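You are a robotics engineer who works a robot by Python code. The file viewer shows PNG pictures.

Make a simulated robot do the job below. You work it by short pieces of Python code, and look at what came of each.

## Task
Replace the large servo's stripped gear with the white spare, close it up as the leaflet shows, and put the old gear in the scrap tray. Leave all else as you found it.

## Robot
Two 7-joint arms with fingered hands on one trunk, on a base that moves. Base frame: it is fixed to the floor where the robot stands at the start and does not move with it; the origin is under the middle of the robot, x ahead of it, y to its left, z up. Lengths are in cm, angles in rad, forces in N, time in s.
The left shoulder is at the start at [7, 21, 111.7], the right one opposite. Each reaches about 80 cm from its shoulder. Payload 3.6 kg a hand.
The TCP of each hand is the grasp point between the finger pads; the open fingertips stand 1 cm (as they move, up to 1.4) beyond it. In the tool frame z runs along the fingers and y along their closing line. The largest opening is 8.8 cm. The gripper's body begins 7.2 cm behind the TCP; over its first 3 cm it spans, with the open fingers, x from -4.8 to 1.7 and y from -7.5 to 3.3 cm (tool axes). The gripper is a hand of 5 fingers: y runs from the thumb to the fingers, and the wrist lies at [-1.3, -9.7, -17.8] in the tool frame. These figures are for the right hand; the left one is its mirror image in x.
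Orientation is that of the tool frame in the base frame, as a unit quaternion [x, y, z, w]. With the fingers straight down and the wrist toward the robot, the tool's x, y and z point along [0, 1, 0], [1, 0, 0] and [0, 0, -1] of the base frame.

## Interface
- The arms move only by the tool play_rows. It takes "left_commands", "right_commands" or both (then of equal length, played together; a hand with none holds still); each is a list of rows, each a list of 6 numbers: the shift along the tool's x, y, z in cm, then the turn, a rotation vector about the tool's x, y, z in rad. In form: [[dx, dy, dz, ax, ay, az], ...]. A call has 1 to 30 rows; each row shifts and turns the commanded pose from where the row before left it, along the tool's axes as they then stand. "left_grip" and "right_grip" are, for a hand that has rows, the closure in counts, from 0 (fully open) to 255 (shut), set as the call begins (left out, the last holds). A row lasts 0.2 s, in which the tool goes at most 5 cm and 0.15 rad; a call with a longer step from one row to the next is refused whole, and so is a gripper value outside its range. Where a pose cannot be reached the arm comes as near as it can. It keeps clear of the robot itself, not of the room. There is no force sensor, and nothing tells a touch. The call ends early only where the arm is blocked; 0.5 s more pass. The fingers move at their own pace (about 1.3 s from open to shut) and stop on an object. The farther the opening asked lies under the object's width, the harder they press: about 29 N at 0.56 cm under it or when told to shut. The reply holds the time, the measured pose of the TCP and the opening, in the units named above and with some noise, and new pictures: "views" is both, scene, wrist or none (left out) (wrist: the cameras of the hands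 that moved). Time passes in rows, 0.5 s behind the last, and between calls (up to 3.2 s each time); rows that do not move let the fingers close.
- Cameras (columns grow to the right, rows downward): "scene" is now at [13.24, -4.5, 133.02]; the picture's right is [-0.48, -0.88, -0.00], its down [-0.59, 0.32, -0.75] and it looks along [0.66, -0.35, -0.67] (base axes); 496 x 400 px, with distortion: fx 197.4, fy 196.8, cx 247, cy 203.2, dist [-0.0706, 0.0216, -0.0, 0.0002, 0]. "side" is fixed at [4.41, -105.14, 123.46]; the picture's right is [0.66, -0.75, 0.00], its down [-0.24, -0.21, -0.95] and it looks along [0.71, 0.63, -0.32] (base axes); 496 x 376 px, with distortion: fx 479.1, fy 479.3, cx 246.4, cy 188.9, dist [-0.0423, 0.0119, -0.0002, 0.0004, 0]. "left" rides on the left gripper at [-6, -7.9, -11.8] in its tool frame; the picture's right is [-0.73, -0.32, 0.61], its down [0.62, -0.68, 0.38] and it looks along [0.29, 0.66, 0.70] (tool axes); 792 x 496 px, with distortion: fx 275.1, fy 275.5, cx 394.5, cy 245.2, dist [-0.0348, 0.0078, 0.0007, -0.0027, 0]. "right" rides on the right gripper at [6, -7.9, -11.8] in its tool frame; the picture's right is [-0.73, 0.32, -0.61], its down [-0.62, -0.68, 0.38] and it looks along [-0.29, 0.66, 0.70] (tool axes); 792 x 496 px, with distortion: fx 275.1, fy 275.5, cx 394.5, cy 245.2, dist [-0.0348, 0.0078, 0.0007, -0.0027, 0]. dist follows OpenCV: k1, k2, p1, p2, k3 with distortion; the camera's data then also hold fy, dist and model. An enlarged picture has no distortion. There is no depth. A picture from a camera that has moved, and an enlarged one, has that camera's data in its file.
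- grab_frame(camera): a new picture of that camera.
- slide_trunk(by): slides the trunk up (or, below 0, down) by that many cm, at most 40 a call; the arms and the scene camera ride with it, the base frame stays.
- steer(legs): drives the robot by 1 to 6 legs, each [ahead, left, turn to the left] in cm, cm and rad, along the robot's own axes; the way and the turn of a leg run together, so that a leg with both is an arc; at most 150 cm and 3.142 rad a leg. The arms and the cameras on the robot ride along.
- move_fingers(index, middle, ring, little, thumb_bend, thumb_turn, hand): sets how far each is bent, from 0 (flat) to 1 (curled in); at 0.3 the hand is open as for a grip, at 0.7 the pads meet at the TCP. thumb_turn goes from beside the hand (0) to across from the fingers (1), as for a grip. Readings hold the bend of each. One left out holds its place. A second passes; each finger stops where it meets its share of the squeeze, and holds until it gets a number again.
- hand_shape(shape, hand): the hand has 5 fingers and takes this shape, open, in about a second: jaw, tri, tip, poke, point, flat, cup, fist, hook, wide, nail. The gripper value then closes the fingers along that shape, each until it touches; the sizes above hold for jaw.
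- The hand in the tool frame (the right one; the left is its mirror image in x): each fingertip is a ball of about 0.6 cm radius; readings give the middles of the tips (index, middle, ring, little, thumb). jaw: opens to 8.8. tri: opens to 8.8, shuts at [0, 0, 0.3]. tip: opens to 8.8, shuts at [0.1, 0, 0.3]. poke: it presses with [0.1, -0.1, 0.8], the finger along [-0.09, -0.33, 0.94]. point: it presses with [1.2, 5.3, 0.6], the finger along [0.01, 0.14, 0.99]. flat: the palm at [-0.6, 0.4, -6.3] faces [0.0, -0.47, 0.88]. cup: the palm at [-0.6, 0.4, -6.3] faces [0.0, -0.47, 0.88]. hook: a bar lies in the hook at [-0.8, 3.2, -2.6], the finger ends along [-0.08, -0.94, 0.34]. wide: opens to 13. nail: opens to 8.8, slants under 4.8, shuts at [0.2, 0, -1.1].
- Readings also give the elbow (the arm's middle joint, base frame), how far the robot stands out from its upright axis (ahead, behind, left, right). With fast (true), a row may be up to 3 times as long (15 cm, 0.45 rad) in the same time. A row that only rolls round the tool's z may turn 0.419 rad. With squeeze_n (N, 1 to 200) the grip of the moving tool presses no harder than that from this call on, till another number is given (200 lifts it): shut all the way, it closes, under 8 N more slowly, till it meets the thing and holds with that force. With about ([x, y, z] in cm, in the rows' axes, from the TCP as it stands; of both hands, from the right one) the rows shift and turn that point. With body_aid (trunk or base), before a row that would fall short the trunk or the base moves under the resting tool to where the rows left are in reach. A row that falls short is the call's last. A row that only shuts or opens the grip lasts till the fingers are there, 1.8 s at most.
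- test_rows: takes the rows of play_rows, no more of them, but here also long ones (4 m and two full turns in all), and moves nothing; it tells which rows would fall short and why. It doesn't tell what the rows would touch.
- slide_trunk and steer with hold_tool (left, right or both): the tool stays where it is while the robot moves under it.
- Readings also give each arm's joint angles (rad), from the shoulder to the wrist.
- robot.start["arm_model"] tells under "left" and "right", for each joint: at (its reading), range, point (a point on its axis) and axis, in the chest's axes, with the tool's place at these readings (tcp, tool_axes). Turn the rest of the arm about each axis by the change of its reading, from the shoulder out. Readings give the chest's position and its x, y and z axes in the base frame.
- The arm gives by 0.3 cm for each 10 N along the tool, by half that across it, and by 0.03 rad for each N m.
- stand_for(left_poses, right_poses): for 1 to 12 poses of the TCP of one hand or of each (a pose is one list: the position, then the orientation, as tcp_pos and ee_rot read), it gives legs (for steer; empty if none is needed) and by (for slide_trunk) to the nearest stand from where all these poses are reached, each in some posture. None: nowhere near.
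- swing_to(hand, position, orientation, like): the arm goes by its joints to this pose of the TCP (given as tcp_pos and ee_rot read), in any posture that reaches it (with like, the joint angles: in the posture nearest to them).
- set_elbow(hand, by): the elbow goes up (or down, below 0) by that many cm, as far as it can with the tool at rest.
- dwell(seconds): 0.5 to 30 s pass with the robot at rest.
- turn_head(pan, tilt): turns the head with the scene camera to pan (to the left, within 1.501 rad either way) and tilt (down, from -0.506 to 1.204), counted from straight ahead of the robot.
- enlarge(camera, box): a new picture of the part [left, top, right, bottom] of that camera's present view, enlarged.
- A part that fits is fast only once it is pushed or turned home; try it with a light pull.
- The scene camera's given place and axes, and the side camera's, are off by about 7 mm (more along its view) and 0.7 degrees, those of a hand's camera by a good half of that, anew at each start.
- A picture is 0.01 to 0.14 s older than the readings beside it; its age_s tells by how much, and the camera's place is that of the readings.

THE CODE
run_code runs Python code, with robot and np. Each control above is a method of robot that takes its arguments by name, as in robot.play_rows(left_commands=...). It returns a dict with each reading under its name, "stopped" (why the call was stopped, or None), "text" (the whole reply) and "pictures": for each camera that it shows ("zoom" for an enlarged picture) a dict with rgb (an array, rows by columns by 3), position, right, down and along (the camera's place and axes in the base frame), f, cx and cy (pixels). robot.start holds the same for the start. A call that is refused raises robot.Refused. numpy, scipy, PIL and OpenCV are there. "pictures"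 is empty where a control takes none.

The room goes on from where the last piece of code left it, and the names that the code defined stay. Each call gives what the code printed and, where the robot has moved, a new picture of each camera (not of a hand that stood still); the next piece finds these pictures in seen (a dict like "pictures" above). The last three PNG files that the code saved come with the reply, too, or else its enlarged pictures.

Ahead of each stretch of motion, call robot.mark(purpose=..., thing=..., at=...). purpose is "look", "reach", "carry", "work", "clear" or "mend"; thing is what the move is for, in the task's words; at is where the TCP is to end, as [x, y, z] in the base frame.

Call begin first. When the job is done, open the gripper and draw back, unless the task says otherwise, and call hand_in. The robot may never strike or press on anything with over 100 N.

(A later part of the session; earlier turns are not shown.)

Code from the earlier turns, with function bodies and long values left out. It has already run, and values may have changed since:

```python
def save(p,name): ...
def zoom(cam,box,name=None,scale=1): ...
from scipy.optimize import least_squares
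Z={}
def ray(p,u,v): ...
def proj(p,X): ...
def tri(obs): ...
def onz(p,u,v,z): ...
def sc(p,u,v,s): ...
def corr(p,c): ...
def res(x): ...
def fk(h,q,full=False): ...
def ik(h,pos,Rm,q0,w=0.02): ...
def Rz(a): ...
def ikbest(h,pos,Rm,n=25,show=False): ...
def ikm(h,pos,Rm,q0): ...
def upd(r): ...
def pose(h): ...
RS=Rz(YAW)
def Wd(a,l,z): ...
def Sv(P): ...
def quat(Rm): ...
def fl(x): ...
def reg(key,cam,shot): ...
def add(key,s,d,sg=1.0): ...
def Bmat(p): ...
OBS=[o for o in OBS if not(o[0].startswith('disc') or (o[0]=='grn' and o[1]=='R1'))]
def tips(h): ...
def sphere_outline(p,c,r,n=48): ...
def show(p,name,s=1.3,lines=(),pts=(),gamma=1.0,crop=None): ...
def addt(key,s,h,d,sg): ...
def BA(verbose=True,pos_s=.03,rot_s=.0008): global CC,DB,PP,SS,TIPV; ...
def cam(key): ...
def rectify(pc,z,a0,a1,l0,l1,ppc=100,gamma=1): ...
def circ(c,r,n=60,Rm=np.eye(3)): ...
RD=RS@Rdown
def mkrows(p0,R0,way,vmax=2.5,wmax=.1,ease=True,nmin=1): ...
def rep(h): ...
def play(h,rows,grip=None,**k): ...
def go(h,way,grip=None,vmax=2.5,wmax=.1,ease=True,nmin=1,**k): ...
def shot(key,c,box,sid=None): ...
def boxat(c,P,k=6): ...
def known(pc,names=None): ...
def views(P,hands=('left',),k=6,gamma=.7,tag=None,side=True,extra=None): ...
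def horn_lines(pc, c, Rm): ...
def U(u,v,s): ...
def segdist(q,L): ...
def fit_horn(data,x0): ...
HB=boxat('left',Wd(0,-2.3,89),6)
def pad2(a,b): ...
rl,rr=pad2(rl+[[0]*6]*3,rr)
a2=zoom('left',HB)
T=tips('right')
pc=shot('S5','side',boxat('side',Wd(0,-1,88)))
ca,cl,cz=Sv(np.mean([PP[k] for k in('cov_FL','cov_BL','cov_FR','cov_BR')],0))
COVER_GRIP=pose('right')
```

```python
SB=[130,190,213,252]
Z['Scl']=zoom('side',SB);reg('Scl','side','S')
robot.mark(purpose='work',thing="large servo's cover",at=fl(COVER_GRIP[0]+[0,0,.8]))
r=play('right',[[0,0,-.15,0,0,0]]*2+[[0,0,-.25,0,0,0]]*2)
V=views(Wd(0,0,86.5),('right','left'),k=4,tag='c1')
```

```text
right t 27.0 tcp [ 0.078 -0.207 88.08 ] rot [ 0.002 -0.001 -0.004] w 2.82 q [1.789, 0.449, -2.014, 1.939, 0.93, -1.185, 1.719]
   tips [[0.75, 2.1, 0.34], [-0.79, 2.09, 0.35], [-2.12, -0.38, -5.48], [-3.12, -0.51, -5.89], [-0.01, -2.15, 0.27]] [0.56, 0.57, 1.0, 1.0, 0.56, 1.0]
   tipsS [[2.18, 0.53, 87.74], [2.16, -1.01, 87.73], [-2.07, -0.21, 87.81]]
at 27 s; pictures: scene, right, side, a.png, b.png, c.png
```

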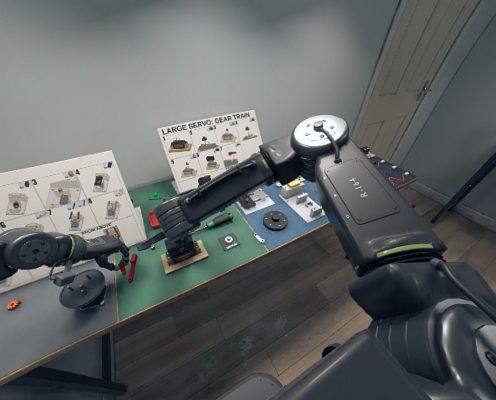

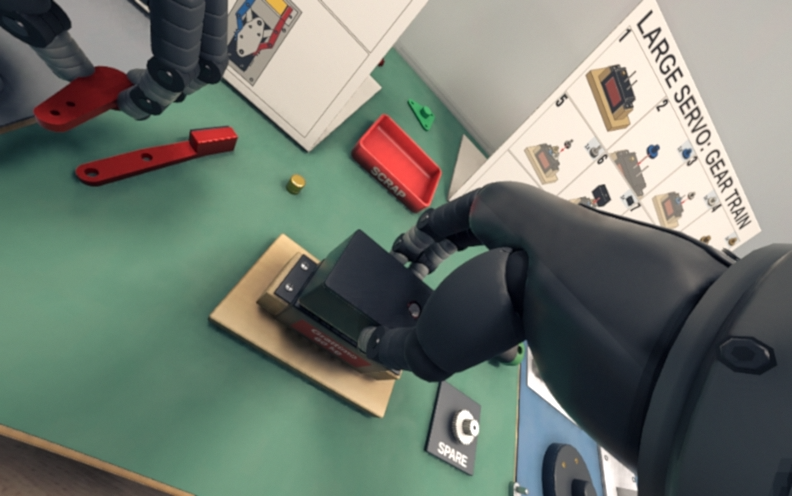

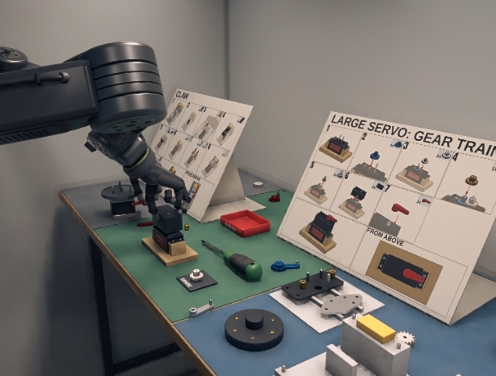

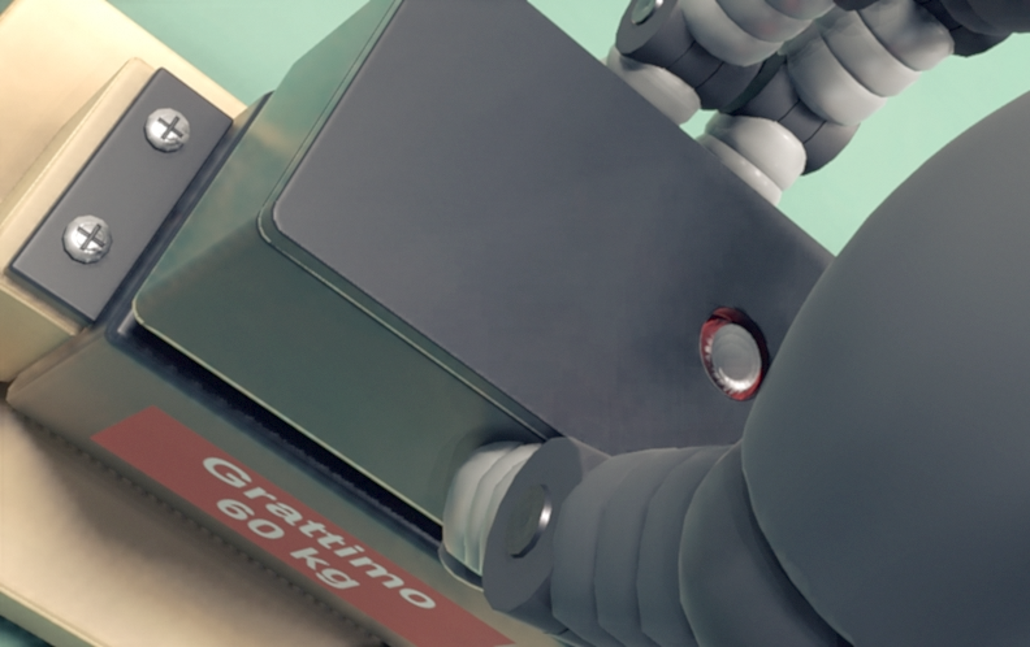

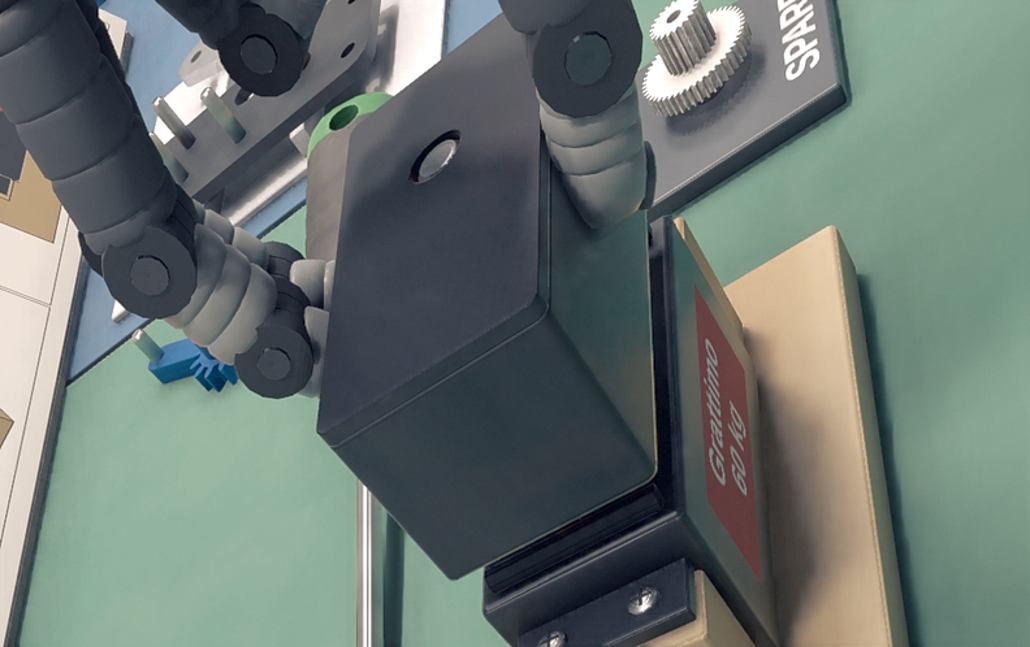

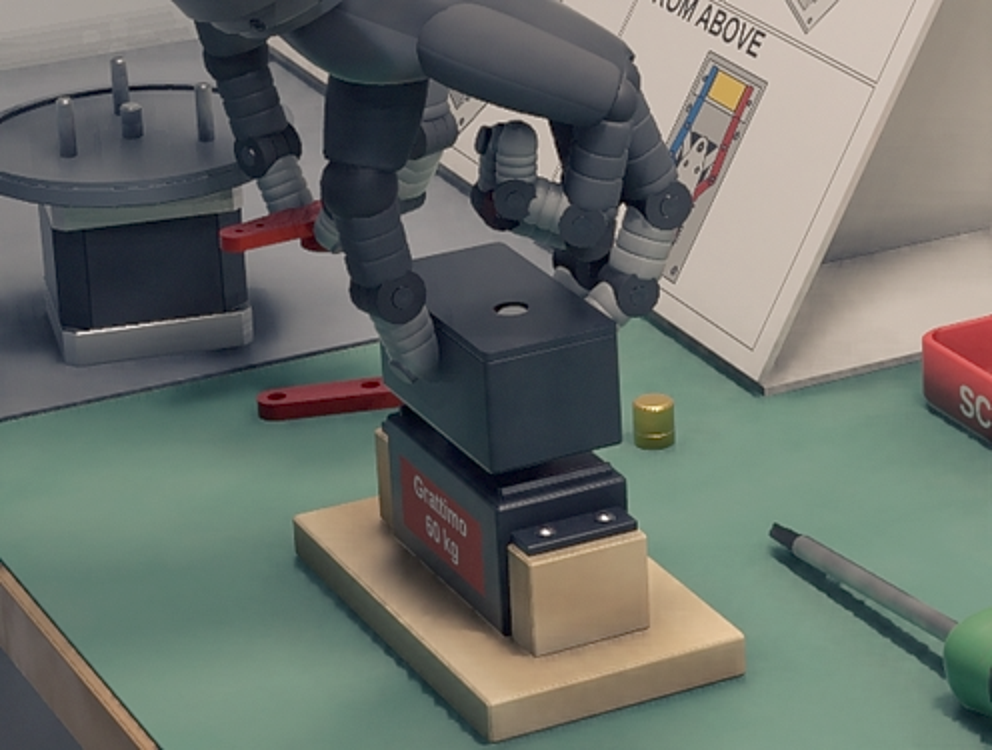

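```python
COV_AT=(-7.0,-15.0)
zc=87.21-(84.7-80.0)
robot.mark(purpose='carry',thing="large servo's cover",at=fl(Wd(*COV_AT,zc)))
r=go('right',[(Wd(0,-.28,89),RD),(Wd(0,-.28,92.3),RD)],vmax=.9,squeeze_n=12,grip=255)
V=views(Wd(0,-.5,87),('right','left'),k=4,tag='c2')
```

```text
right t 28.8 tcp [-0.202 -0.512 92.31 ] rot [ 0.    -0.003  0.004] w 2.85 q [1.881, 0.478, -1.974, 1.97, 1.04, -1.208, 1.655]
   tips [[0.84, 2.1, 0.39], [-0.8, 2.07, 0.27], [-2.12, -0.38, -5.48], [-3.12, -0.51, -5.89], [0.01, -2.22, 0.2]] [0.56, 0.56, 1.0, 1.0, 0.55, 1.0]
   tipsS [[1.9, 0.34, 91.93], [1.87, -1.3, 92.05], [-2.42, -0.51, 92.1]]
at 29 s; pictures: scene, right, side, a.png, b.png, c.png
```

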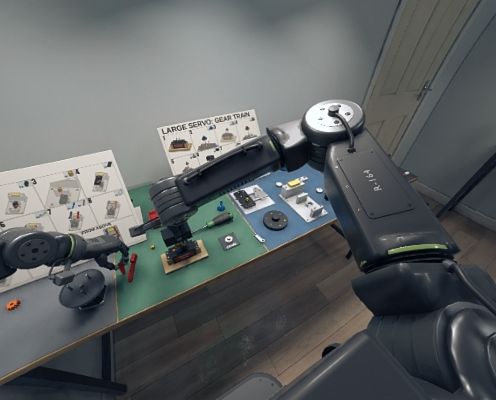

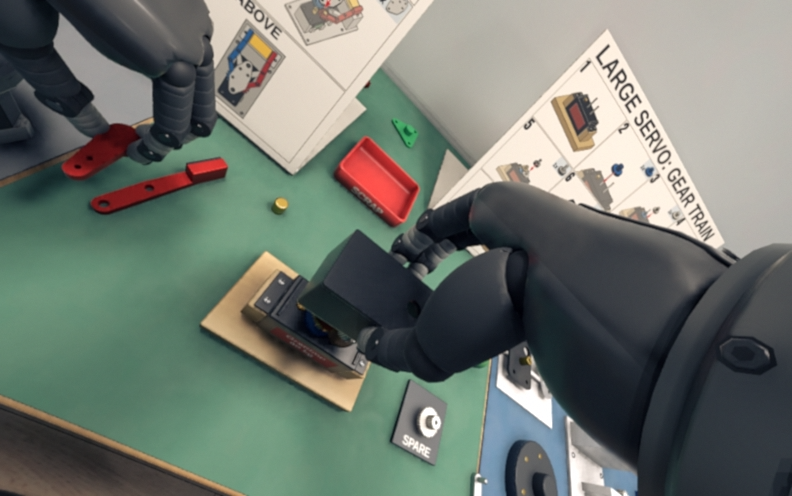

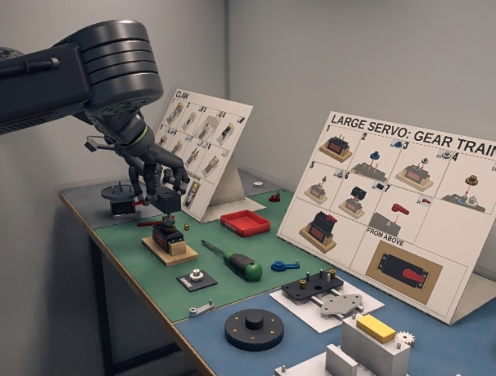

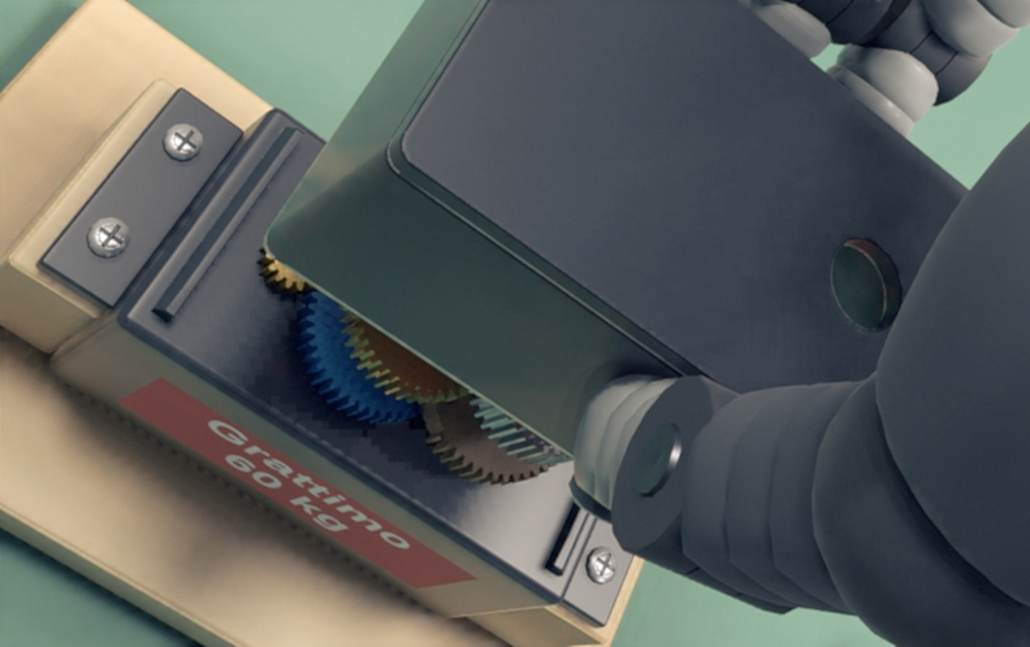

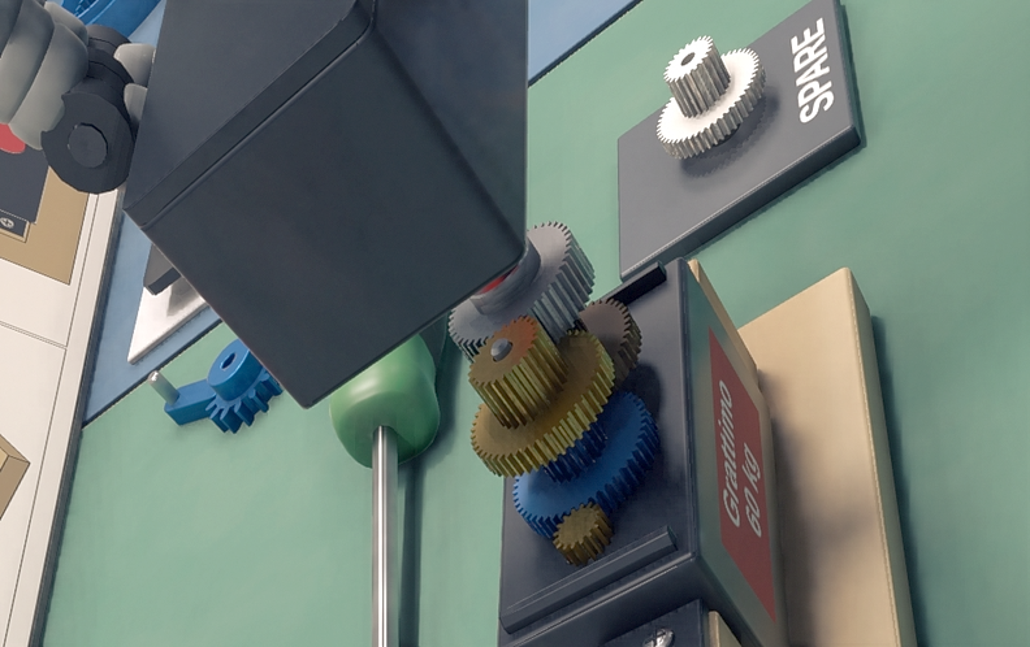

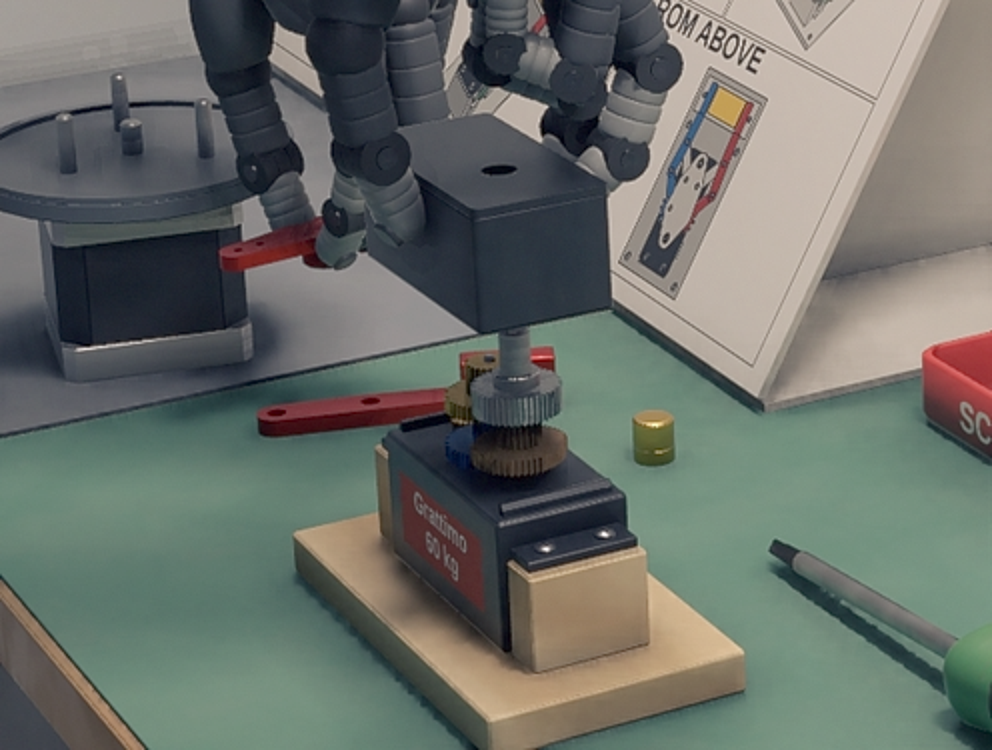

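```python
CB=boxat('right',pose('right')[0]+[0,0,-.5],3);Z['covhold']=zoom('right',CB)
r=go('right',[(Wd(-4.5,-6,92.3),RD),(Wd(-6.8,-13.5,89),RD),(Wd(*COV_AT,85.5),RD),(Wd(*COV_AT,zc+.35),RD)],vmax=2.2)
V=views(Wd(*COV_AT,81.5),('right','scene'),k=4,tag='c3')
```

```text
right t 32.1 tcp [ -6.931 -15.053  82.73 ] rot [ 0.    -0.003 -0.006] w 2.85 q [1.709, 0.99, -2.161, 2.285, 0.588, -1.112, 1.648]
   tips [[0.84, 2.1, 0.39], [-0.8, 2.07, 0.27], [-2.12, -0.38, -5.48], [-3.12, -0.51, -5.89], [0.14, -2.17, 0.23]] [0.56, 0.56, 1.0, 1.0, 0.55, 1.0]
   tipsS [[-4.83, -14.22, 82.35], [-4.87, -15.86, 82.47], [-9.1, -14.9, 82.49]]
at 32 s; pictures: scene, right, side, a.png, b.png, c.png
```

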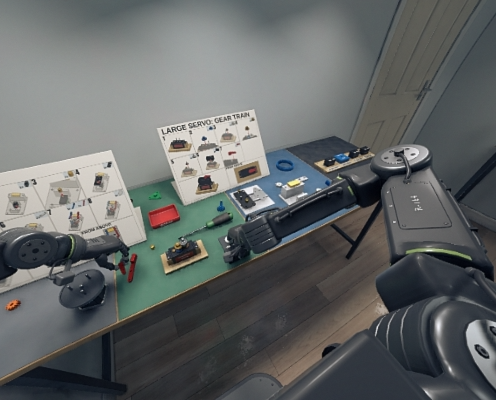

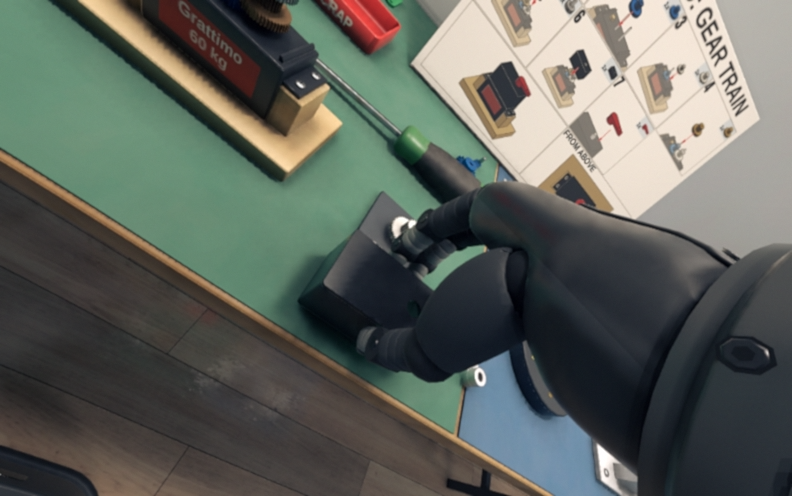

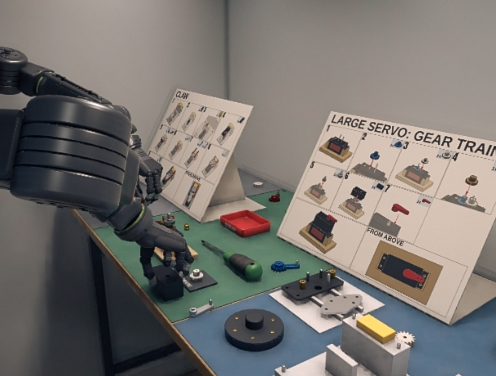

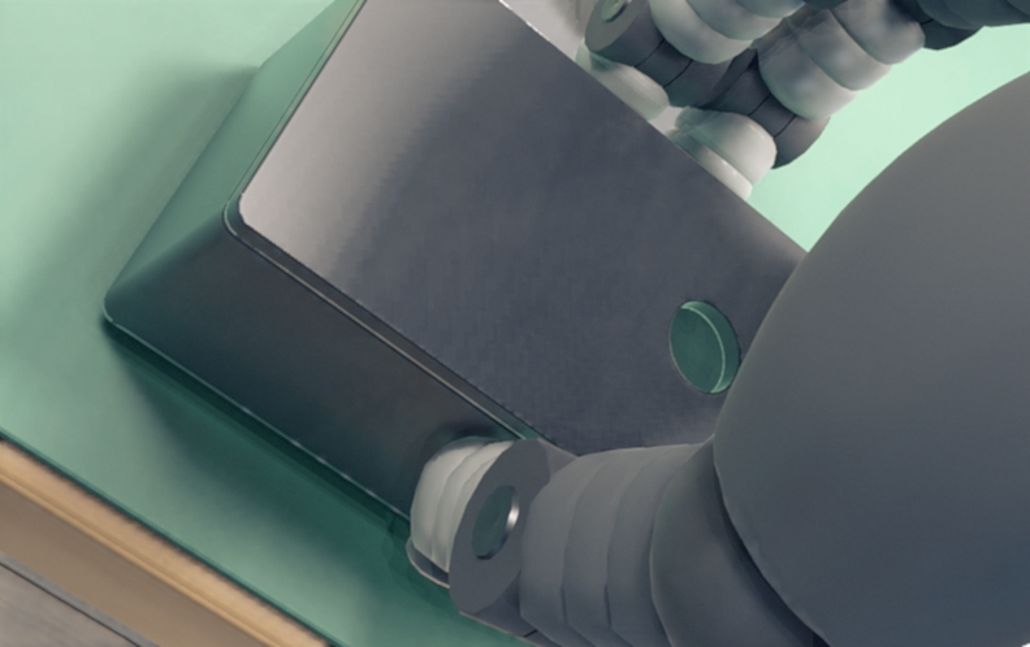

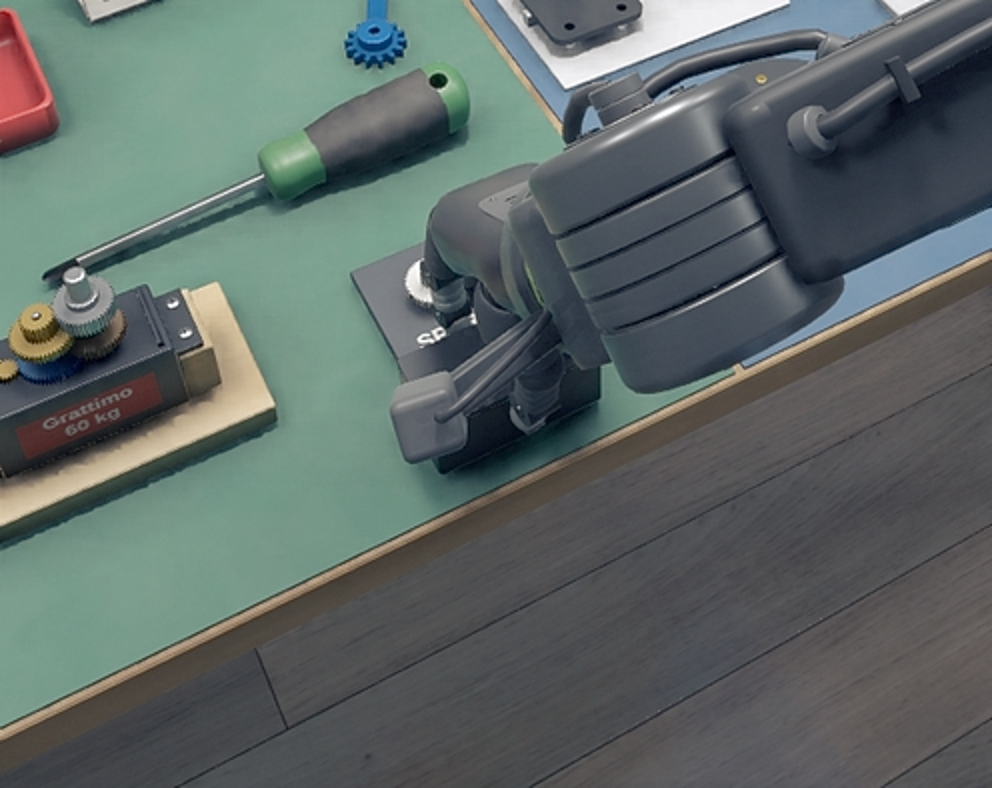

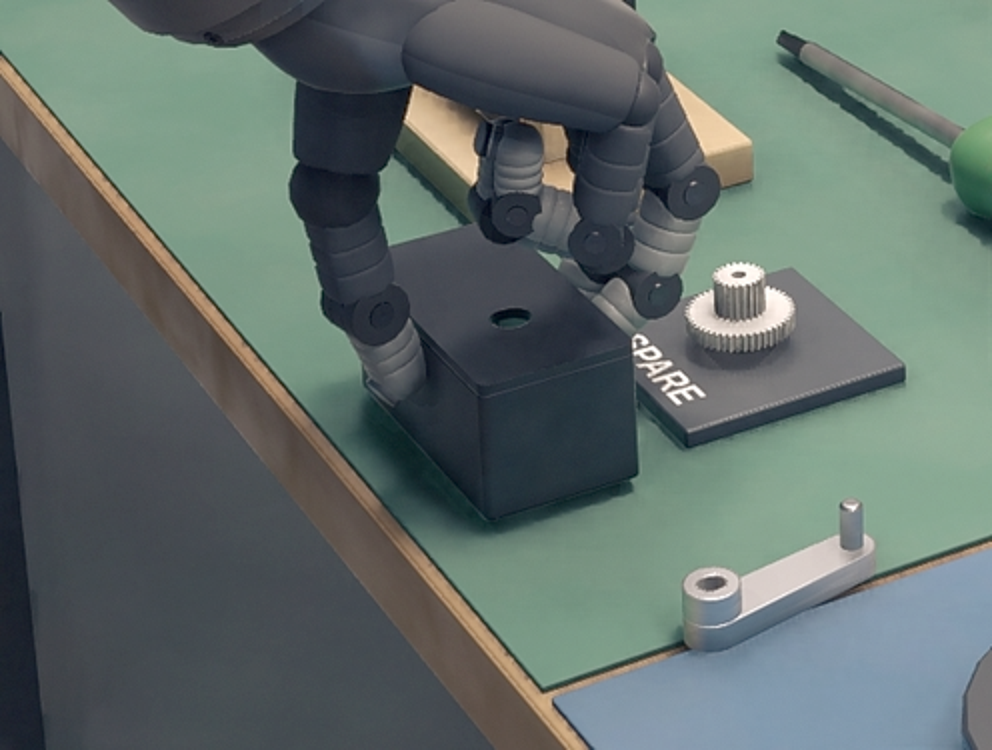

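```python
r=play('right',[[0,0,.14,0,0,0]]*2)
COV_SET=pose('right')
pc=shot('C6','scene',boxat('scene',Wd(0,0,85.5)));show(pc,'a.png',4,gamma=.7,crop=(120,100,370,290))
robot.mark(purpose='clear',thing="large servo's cover",at=fl(Wd(*COV_AT,87)))
r=play('right',[[0]*6],grip=126)
robot.mark(purpose='reach',thing="output gear",at=fl(Wd(0,-1.4,92)))
r=go('right',[(Wd(-7,-14.8,86.5),RD),(Wd(-5,-10,91),RD),(Wd(-.05,-1.4,92),RD)],vmax=2.5)
pc=shot('L6','left',boxat('left',Wd(0,-.3,86.3)));show(pc,'b.png',gamma=.7,pts=known(pc))
pc=shot('R6','right',boxat('right',Wd(0,-.3,86),4));show(pc,'c.png',gamma=.7,pts=known(pc))
```

```text
right t 32.8 tcp [ -6.977 -14.962  82.33 ] rot [ 0.    -0.003 -0.006] w 2.85 q [1.7, 0.986, -2.162, 2.281, 0.579, -1.11, 1.653]
   tips [[0.84, 2.1, 0.39], [-0.8, 2.07, 0.27], [-2.12, -0.38, -5.48], [-3.12, -0.51, -5.89], [0.14, -2.17, 0.23]] [0.56, 0.56, 1.0, 1.0, 0.55, 1.0]
   tipsS [[-4.87, -14.13, 81.95], [-4.91, -15.77, 82.07], [-9.15, -14.81, 82.09]]
right t 34.3 tcp [ -6.989 -14.955  82.32 ] rot [ 0.    -0.003 -0.006] w 4.51 q [1.7, 0.986, -2.162, 2.281, 0.579, -1.11, 1.653]
   tips [[0.85, 2.86, 0.45], [-0.7, 2.81, 0.33], [-2.13, -0.69, -4.82], [-3.06, -0.73, -5.39], [0.04, -2.99, 0.34]] [0.49, 0.5, 0.96, 0.98, 0.5, 1.0]
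   tipsS [[-4.12, -14.12, 81.88], [-4.18, -15.67, 82.0], [-9.98, -14.9, 81.97]]
right t 37.0 tcp [ 0.002 -1.368 92.16 ] rot [ 0.  0. -0.] w 4.42 q [1.829, 0.522, -1.923, 1.979, 1.012, -1.239, 1.618]
   tips [[0.8, 2.79, 0.45], [-0.62, 2.83, 0.31], [-2.03, -0.58, -4.65], [-2.96, -0.71, -5.2], [0.04, -2.99, 0.34]] [0.5, 0.5, 0.95, 0.96, 0.5, 1.0]
   tipsS [[2.79, -0.57, 91.71], [2.83, -1.99, 91.85], [-2.99, -1.33, 91.82]]
at 37 s; pictures: scene, right, side, a.png, b.png, c.png
```

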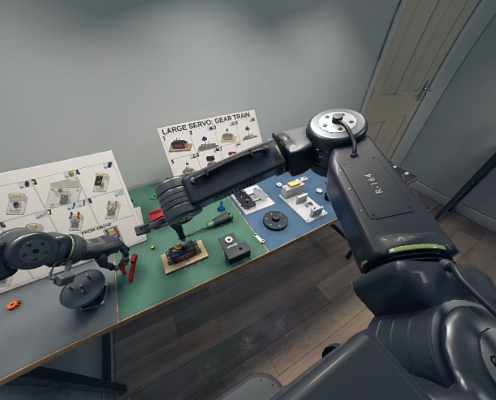

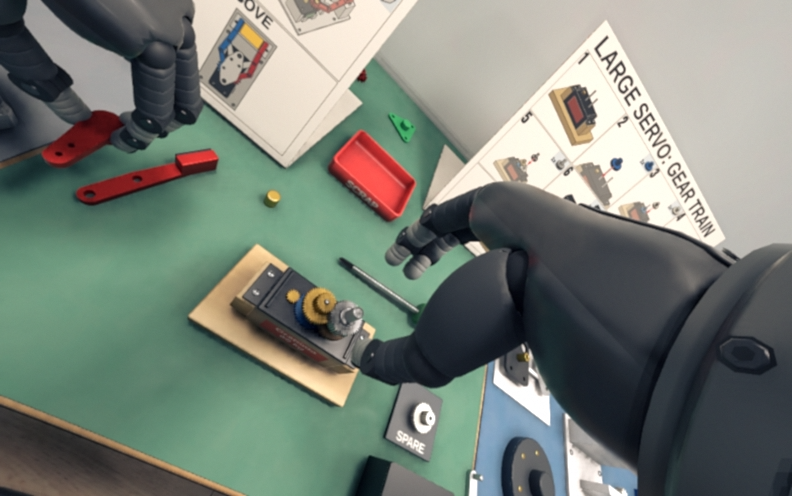

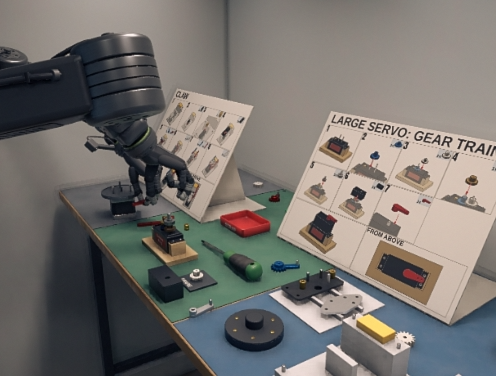

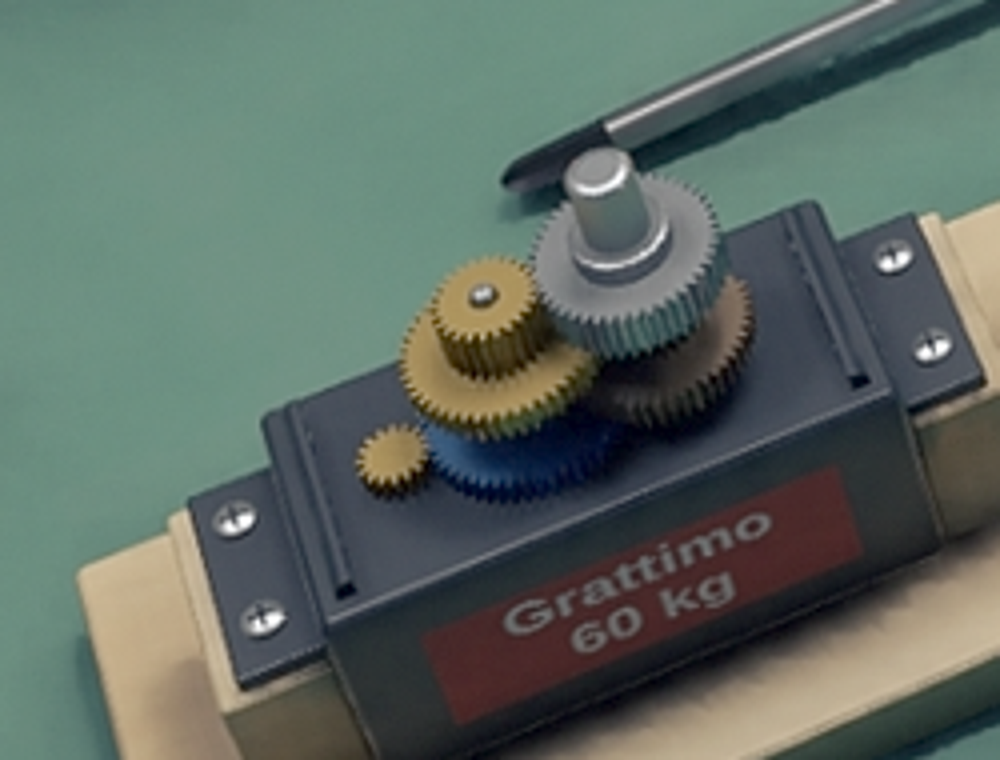

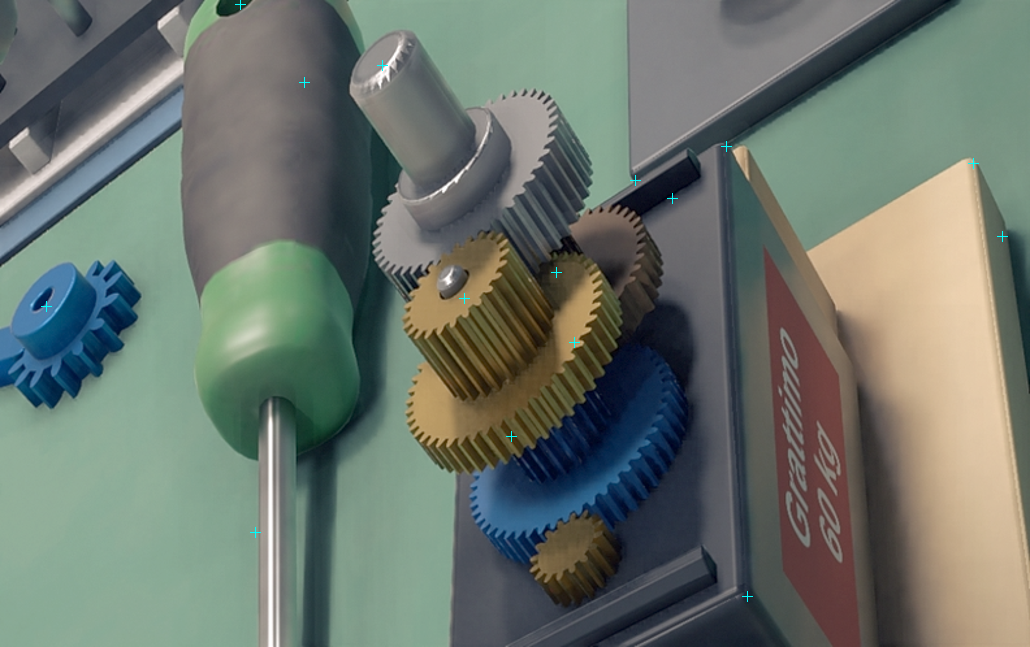

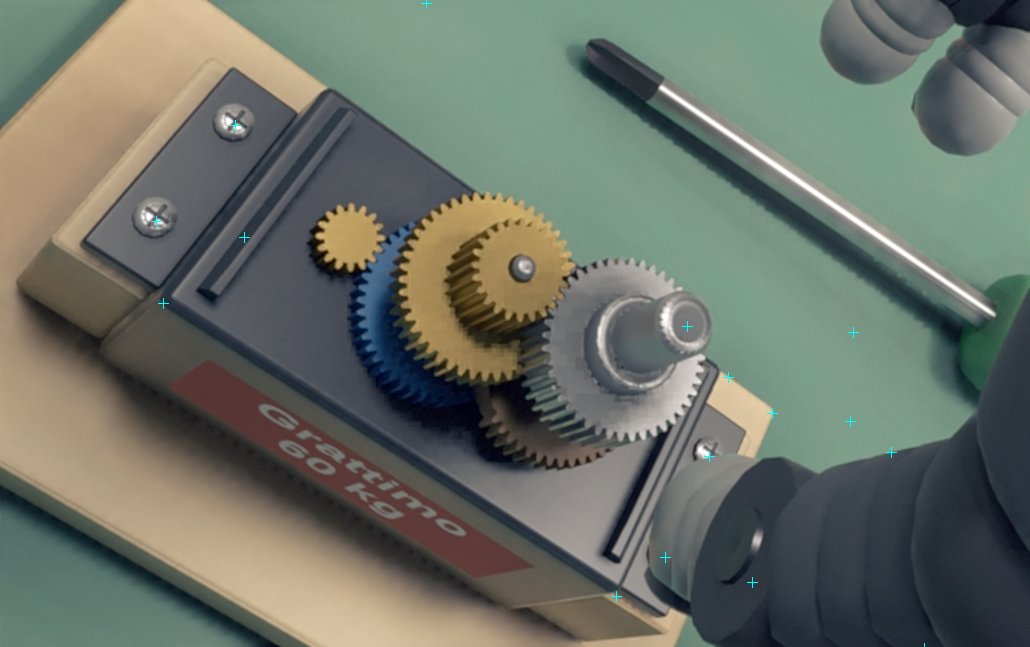

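```python
def addc(key,s,x0,y0,d,sg=1.):
    for n,(u,v) in d.items(): OBS.append((n,key,(u+.5)/s-.5+x0,(v+.5)/s-.5+y0,sg))
addc('C6',4,120,100,{'scrBL':(235,519),'scrFL':(262,618),'scrBR':(894,256),'scrFR':(931,345),'pin1':(482,293),'motor':(393,456),'shaft2':(599,168)},.7)
add('L6',1.3,{'pin1':(449,276),'motor':(566,545),'shaft2':(380,63),'bluehole':(41,298),'brd_FR':(972,160),'pad_FL':(630,172)})
add('R6',1.3,{'pin1':(523,267),'motor':(350,238),'shaft2':(686,322),'scrBL':(233,121),'scrFL':(154,217),'scrBR':(706,450)})
pc=shot('L6b','left',[400,95,532,215],'L6');show(pc,'a.png',pts=known(pc),gamma=.7)
pc=shot('S6','side',boxat('side',Wd(0,-1,85.5)));show(pc,'b.png',4,gamma=.7,crop=(120,90,370,280),pts=known(pc))
```

```text
at 37 s; pictures: a.png, b.png
```

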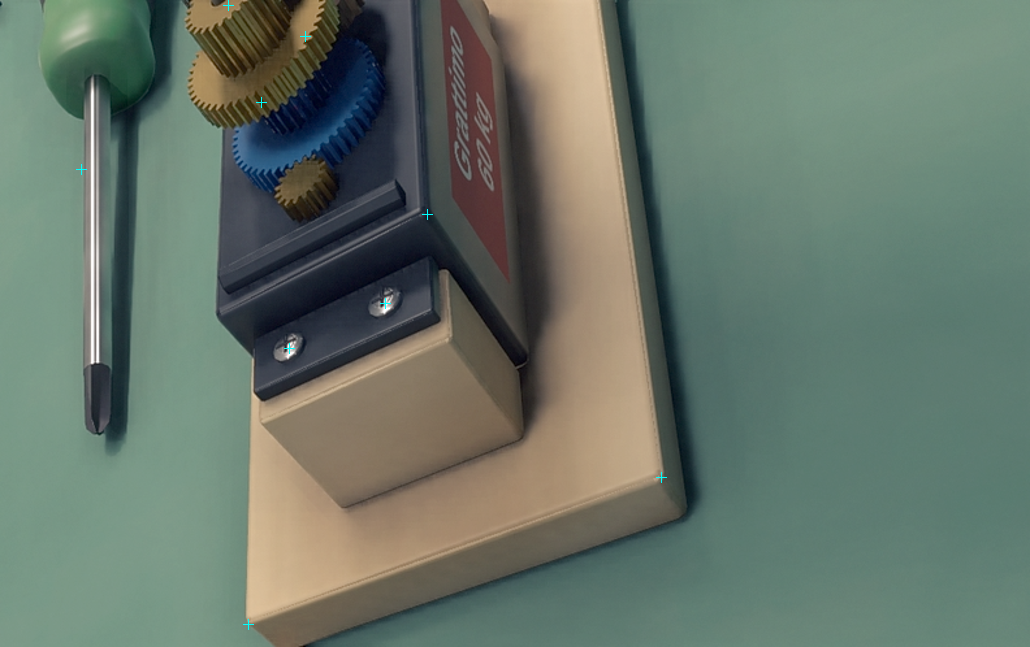

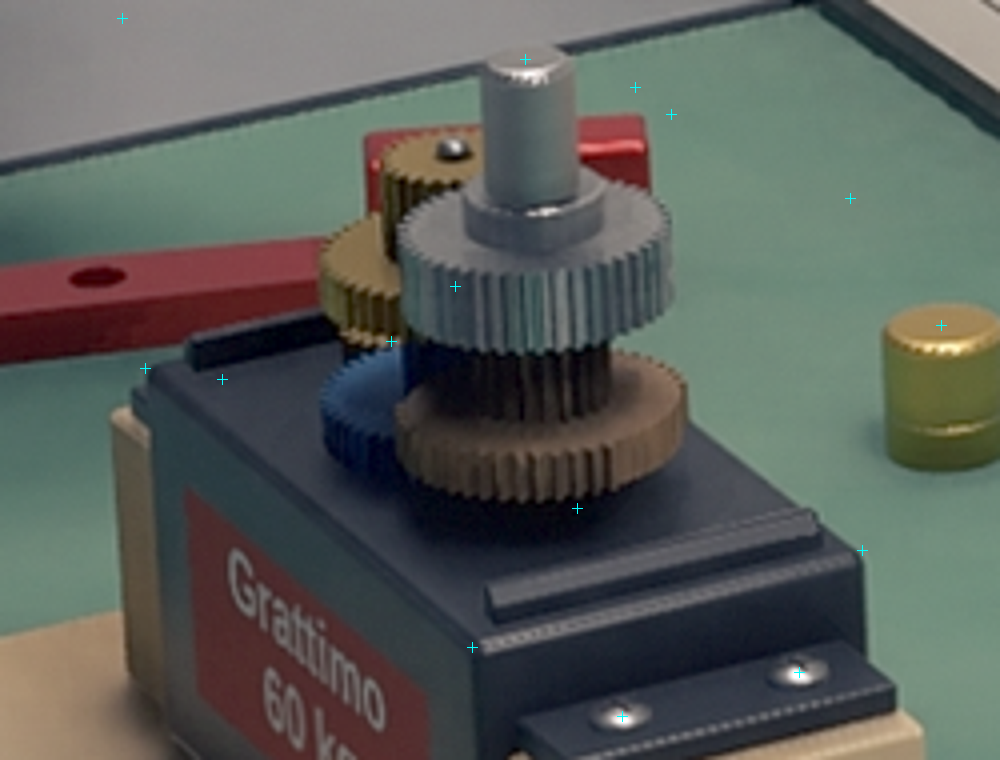

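```python
add('L6b',1.3,{'scrFL':(385,301),'scrBL':(288,346),'brd_FL':(663,476),'brd_BL':(246,622)})
addc('S6',4,120,90,{'scrFR':(621,714),'scrBR':(798,671),'pin1':(453,146),'shaft2':(528,62)},.7)
BA(False,pos_s=.07,rot_s=.0025)
for k in ['pin1','motor','shaft','shaft2','scrFL','scrBL','scrFR','scrBR','seamFL','seamFR','seamBR']: print(k,Sv(PP[k]))
def fitcirc(data,c,r0,z0,free='rz'):
    def un(x): return (Wd(x[2],x[3],x[1]) if free=='all' else Wd(c[0],c[1],x[1])),x[0]
    def f(x):
        C,r=un(x);out=[]
        for pc,s,q in data:
            L=proj(pc,circ(C,r,200));out+=[segdist(np.array(U(*p,s)),L) for p in q]
        return np.array(out)
    s=least_squares(f,[r0,z0]+([c[0],c[1]] if free=='all' else []));print(s.x,np.sqrt(np.mean(s.fun**2)));return s.x
Lc,Rc,Sc=cam('L6'),cam('R6'),cam('S6')
def S4(u,v): return (u+480,v+360)
p1=Sv(PP['pin1']);p2=Sv(PP['shaft2'])
print('out top');fitcirc([(Lc,1.3,[(372,252),(385,208),(530,90),(556,112),(520,208)]),(Rc,1.3,[(620,258),(548,330),(572,415),(630,441),(695,398)]),(Sc,4,[S4(397,232),S4(672,222),S4(535,275)])],p2,1.1,87.2,'all')
print('brass pin top');fitcirc([(Lc,1.3,[(403,315),(490,232),(506,245),(420,340),(470,315)]),(Rc,1.3,[(520,218),(472,265),(520,320),(572,275)]),(Sc,4,[S4(381,160),S4(450,188),S4(440,127)])],p1,.7,87.2,'all')
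print('brass wheel top');fitcirc([(Lc,1.3,[(405,418),(435,445),(520,418),(598,310),(580,252)]),(Rc,1.3,[(490,193),(397,280),(440,362),(490,378),(560,235)]),(Sc,4,[S4(318,258),S4(380,295),S4(350,222)])],p1,1.2,86.3,'all')
print('brown top');fitcirc([(Lc,1.3,[(615,206),(647,235),(632,290)]),(Rc,1.3,[(505,440),(560,462),(600,455)]),(Sc,4,[S4(394,412),S4(688,397),S4(545,455),S4(640,350)])],p2,1.2,85.5,'all')
print('blue top');fitcirc([(Lc,1.3,[(470,505),(500,535),(672,395),(640,343),(630,480)]),(Rc,1.3,[(352,310),(380,372),(420,400),(400,228)]),(Sc,4,[S4(320,402),S4(370,440),S4(370,355)])],p1,1.2,85.1,'all')
```

```text
rms 12.8927368972311 drive [-0.029 -0.033 -0.001] tips [[0.04, -0.01, 0.04], [-0.07, -0.05, 0.01], [0.0, 0.04, -0.06], [-0.01, 0.01, -0.02], [-0.02, -0.16, 0.01]]
left [ 0.333 -0.355 -0.373] [ 2.143  5.049 -0.366] +- [0.065 0.064 0.086] [1.891 2.214 1.792]
right [-0.097  0.034  0.743] [-5.736 -2.597 -7.178] +- [0.069 0.068 0.083] [2.366 2.064 1.86 ]
scene [0.605 0.177 0.444] [ 0.663  3.972 -1.751] +- [0.182 0.184 0.152] [3.036 3.171 2.526]
side [-0.208 -0.149 -0.013] [ 6.779 -6.654 -5.94 ] +- [0.155 0.155 0.239] [3.087 3.036 3.289]
  out redhole R3b [ 3.066 -0.973]
  out claw_c L4 [-0.979 -2.591]
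  out pad_FL L6 [ 264.108 -159.622]
pin1 [-0.069  0.275 87.413]
motor [-0.08   1.876 85.15 ]
shaft [-0.071 -1.404 88.748]
shaft2 [-0.048 -1.435 88.726]
scrFL [-0.88   3.897 84.113]
scrBL [ 0.736  3.904 84.118]
scrFR [-0.821 -4.549 84.118]
scrBR [ 0.789 -4.529 84.118]
seamFL [-1.835  3.234 84.669]
seamFR [-1.815 -3.838 84.696]
seamBR [ 1.676 -3.945 84.791]
out top
[ 1.149 87.215 -0.035 -1.479] 1.5997216283471183
brass pin top
[ 0.643 87.288 -0.031  0.244] 0.8009274173390126
brass wheel top
[ 1.194 86.46  -0.065  0.288] 1.1775117715875256
brown top
[ 1.261 85.67  -0.072 -1.36 ] 1.0745040548721256
blue top
[ 1.252 85.124 -0.089  0.271] 1.5284843276471032
at 37 s; pictures: none, as the robot has not moved
```

```python
OBS=[o for o in OBS if not(o[0]=='pad_FL' and o[1]=='L6')]
BA(False,pos_s=.07,rot_s=.0025)
print(Sv(PP['pin1']),Sv(PP['shaft2']))
robot.mark(purpose='reach',thing="output gear",at=fl(Wd(-.25,-1.45,88.45)))
r=go('right',[(Wd(-.25,-1.45,88.45),RD)],vmax=1.1,grip=195)
def tipl(pc): return [sphere_outline(pc,t,.6) for t in tips('right')[[0,1,4]]]
V=views(Wd(0,-1.4,87.6),('right','left'),k=6,tag='o0',extra=tipl)
```

```text
rms 0.5373825380899292 drive [-0.023 -0.028 -0.   ] tips [[0.04, 0.0, 0.05], [-0.06, -0.03, 0.01], [0.01, 0.06, -0.06], [-0.01, 0.01, -0.02], [-0.01, -0.13, 0.0]]
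left [ 0.339 -0.391 -0.34 ] [ 1.05   4.944 -0.139] +- [0.064 0.063 0.085] [1.859 2.124 1.764]
right [-0.105  0.012  0.771] [-6.298 -2.51  -7.41 ] +- [0.068 0.067 0.082] [2.367 2.04  1.85 ]
scene [0.581 0.153 0.447] [ 0.322  4.225 -1.887] +- [0.182 0.183 0.15 ] [3.027 3.162 2.526]
side [-0.236 -0.237  0.067] [ 5.662 -6.294 -5.656] +- [0.154 0.155 0.235] [3.035 3.012 3.236]
  out redhole R3b [ 3.15  -0.933]
  out claw_c L4 [-0.932 -2.925]
[-0.042  0.281 87.383] [-0.019 -1.428 88.69 ]
right t 38.5 tcp [-0.248 -1.364 88.43 ] rot [ 0.003 -0.002 -0.   ] w 1.82 q [1.773, 0.508, -1.979, 1.977, 0.922, -1.206, 1.679]
   tips [[0.73, 1.59, 0.46], [-0.69, 1.63, 0.28], [-1.99, -0.64, -4.67], [-2.96, -0.71, -5.2], [0.0, -1.69, 0.3]] [0.6, 0.61, 0.95, 0.96, 0.62, 1.0]
   tipsS [[1.34, -0.63, 87.98], [1.38, -2.05, 88.15], [-1.94, -1.36, 88.13]]
at 39 s; pictures: scene, right, side, a.png, b.png, c.png
```

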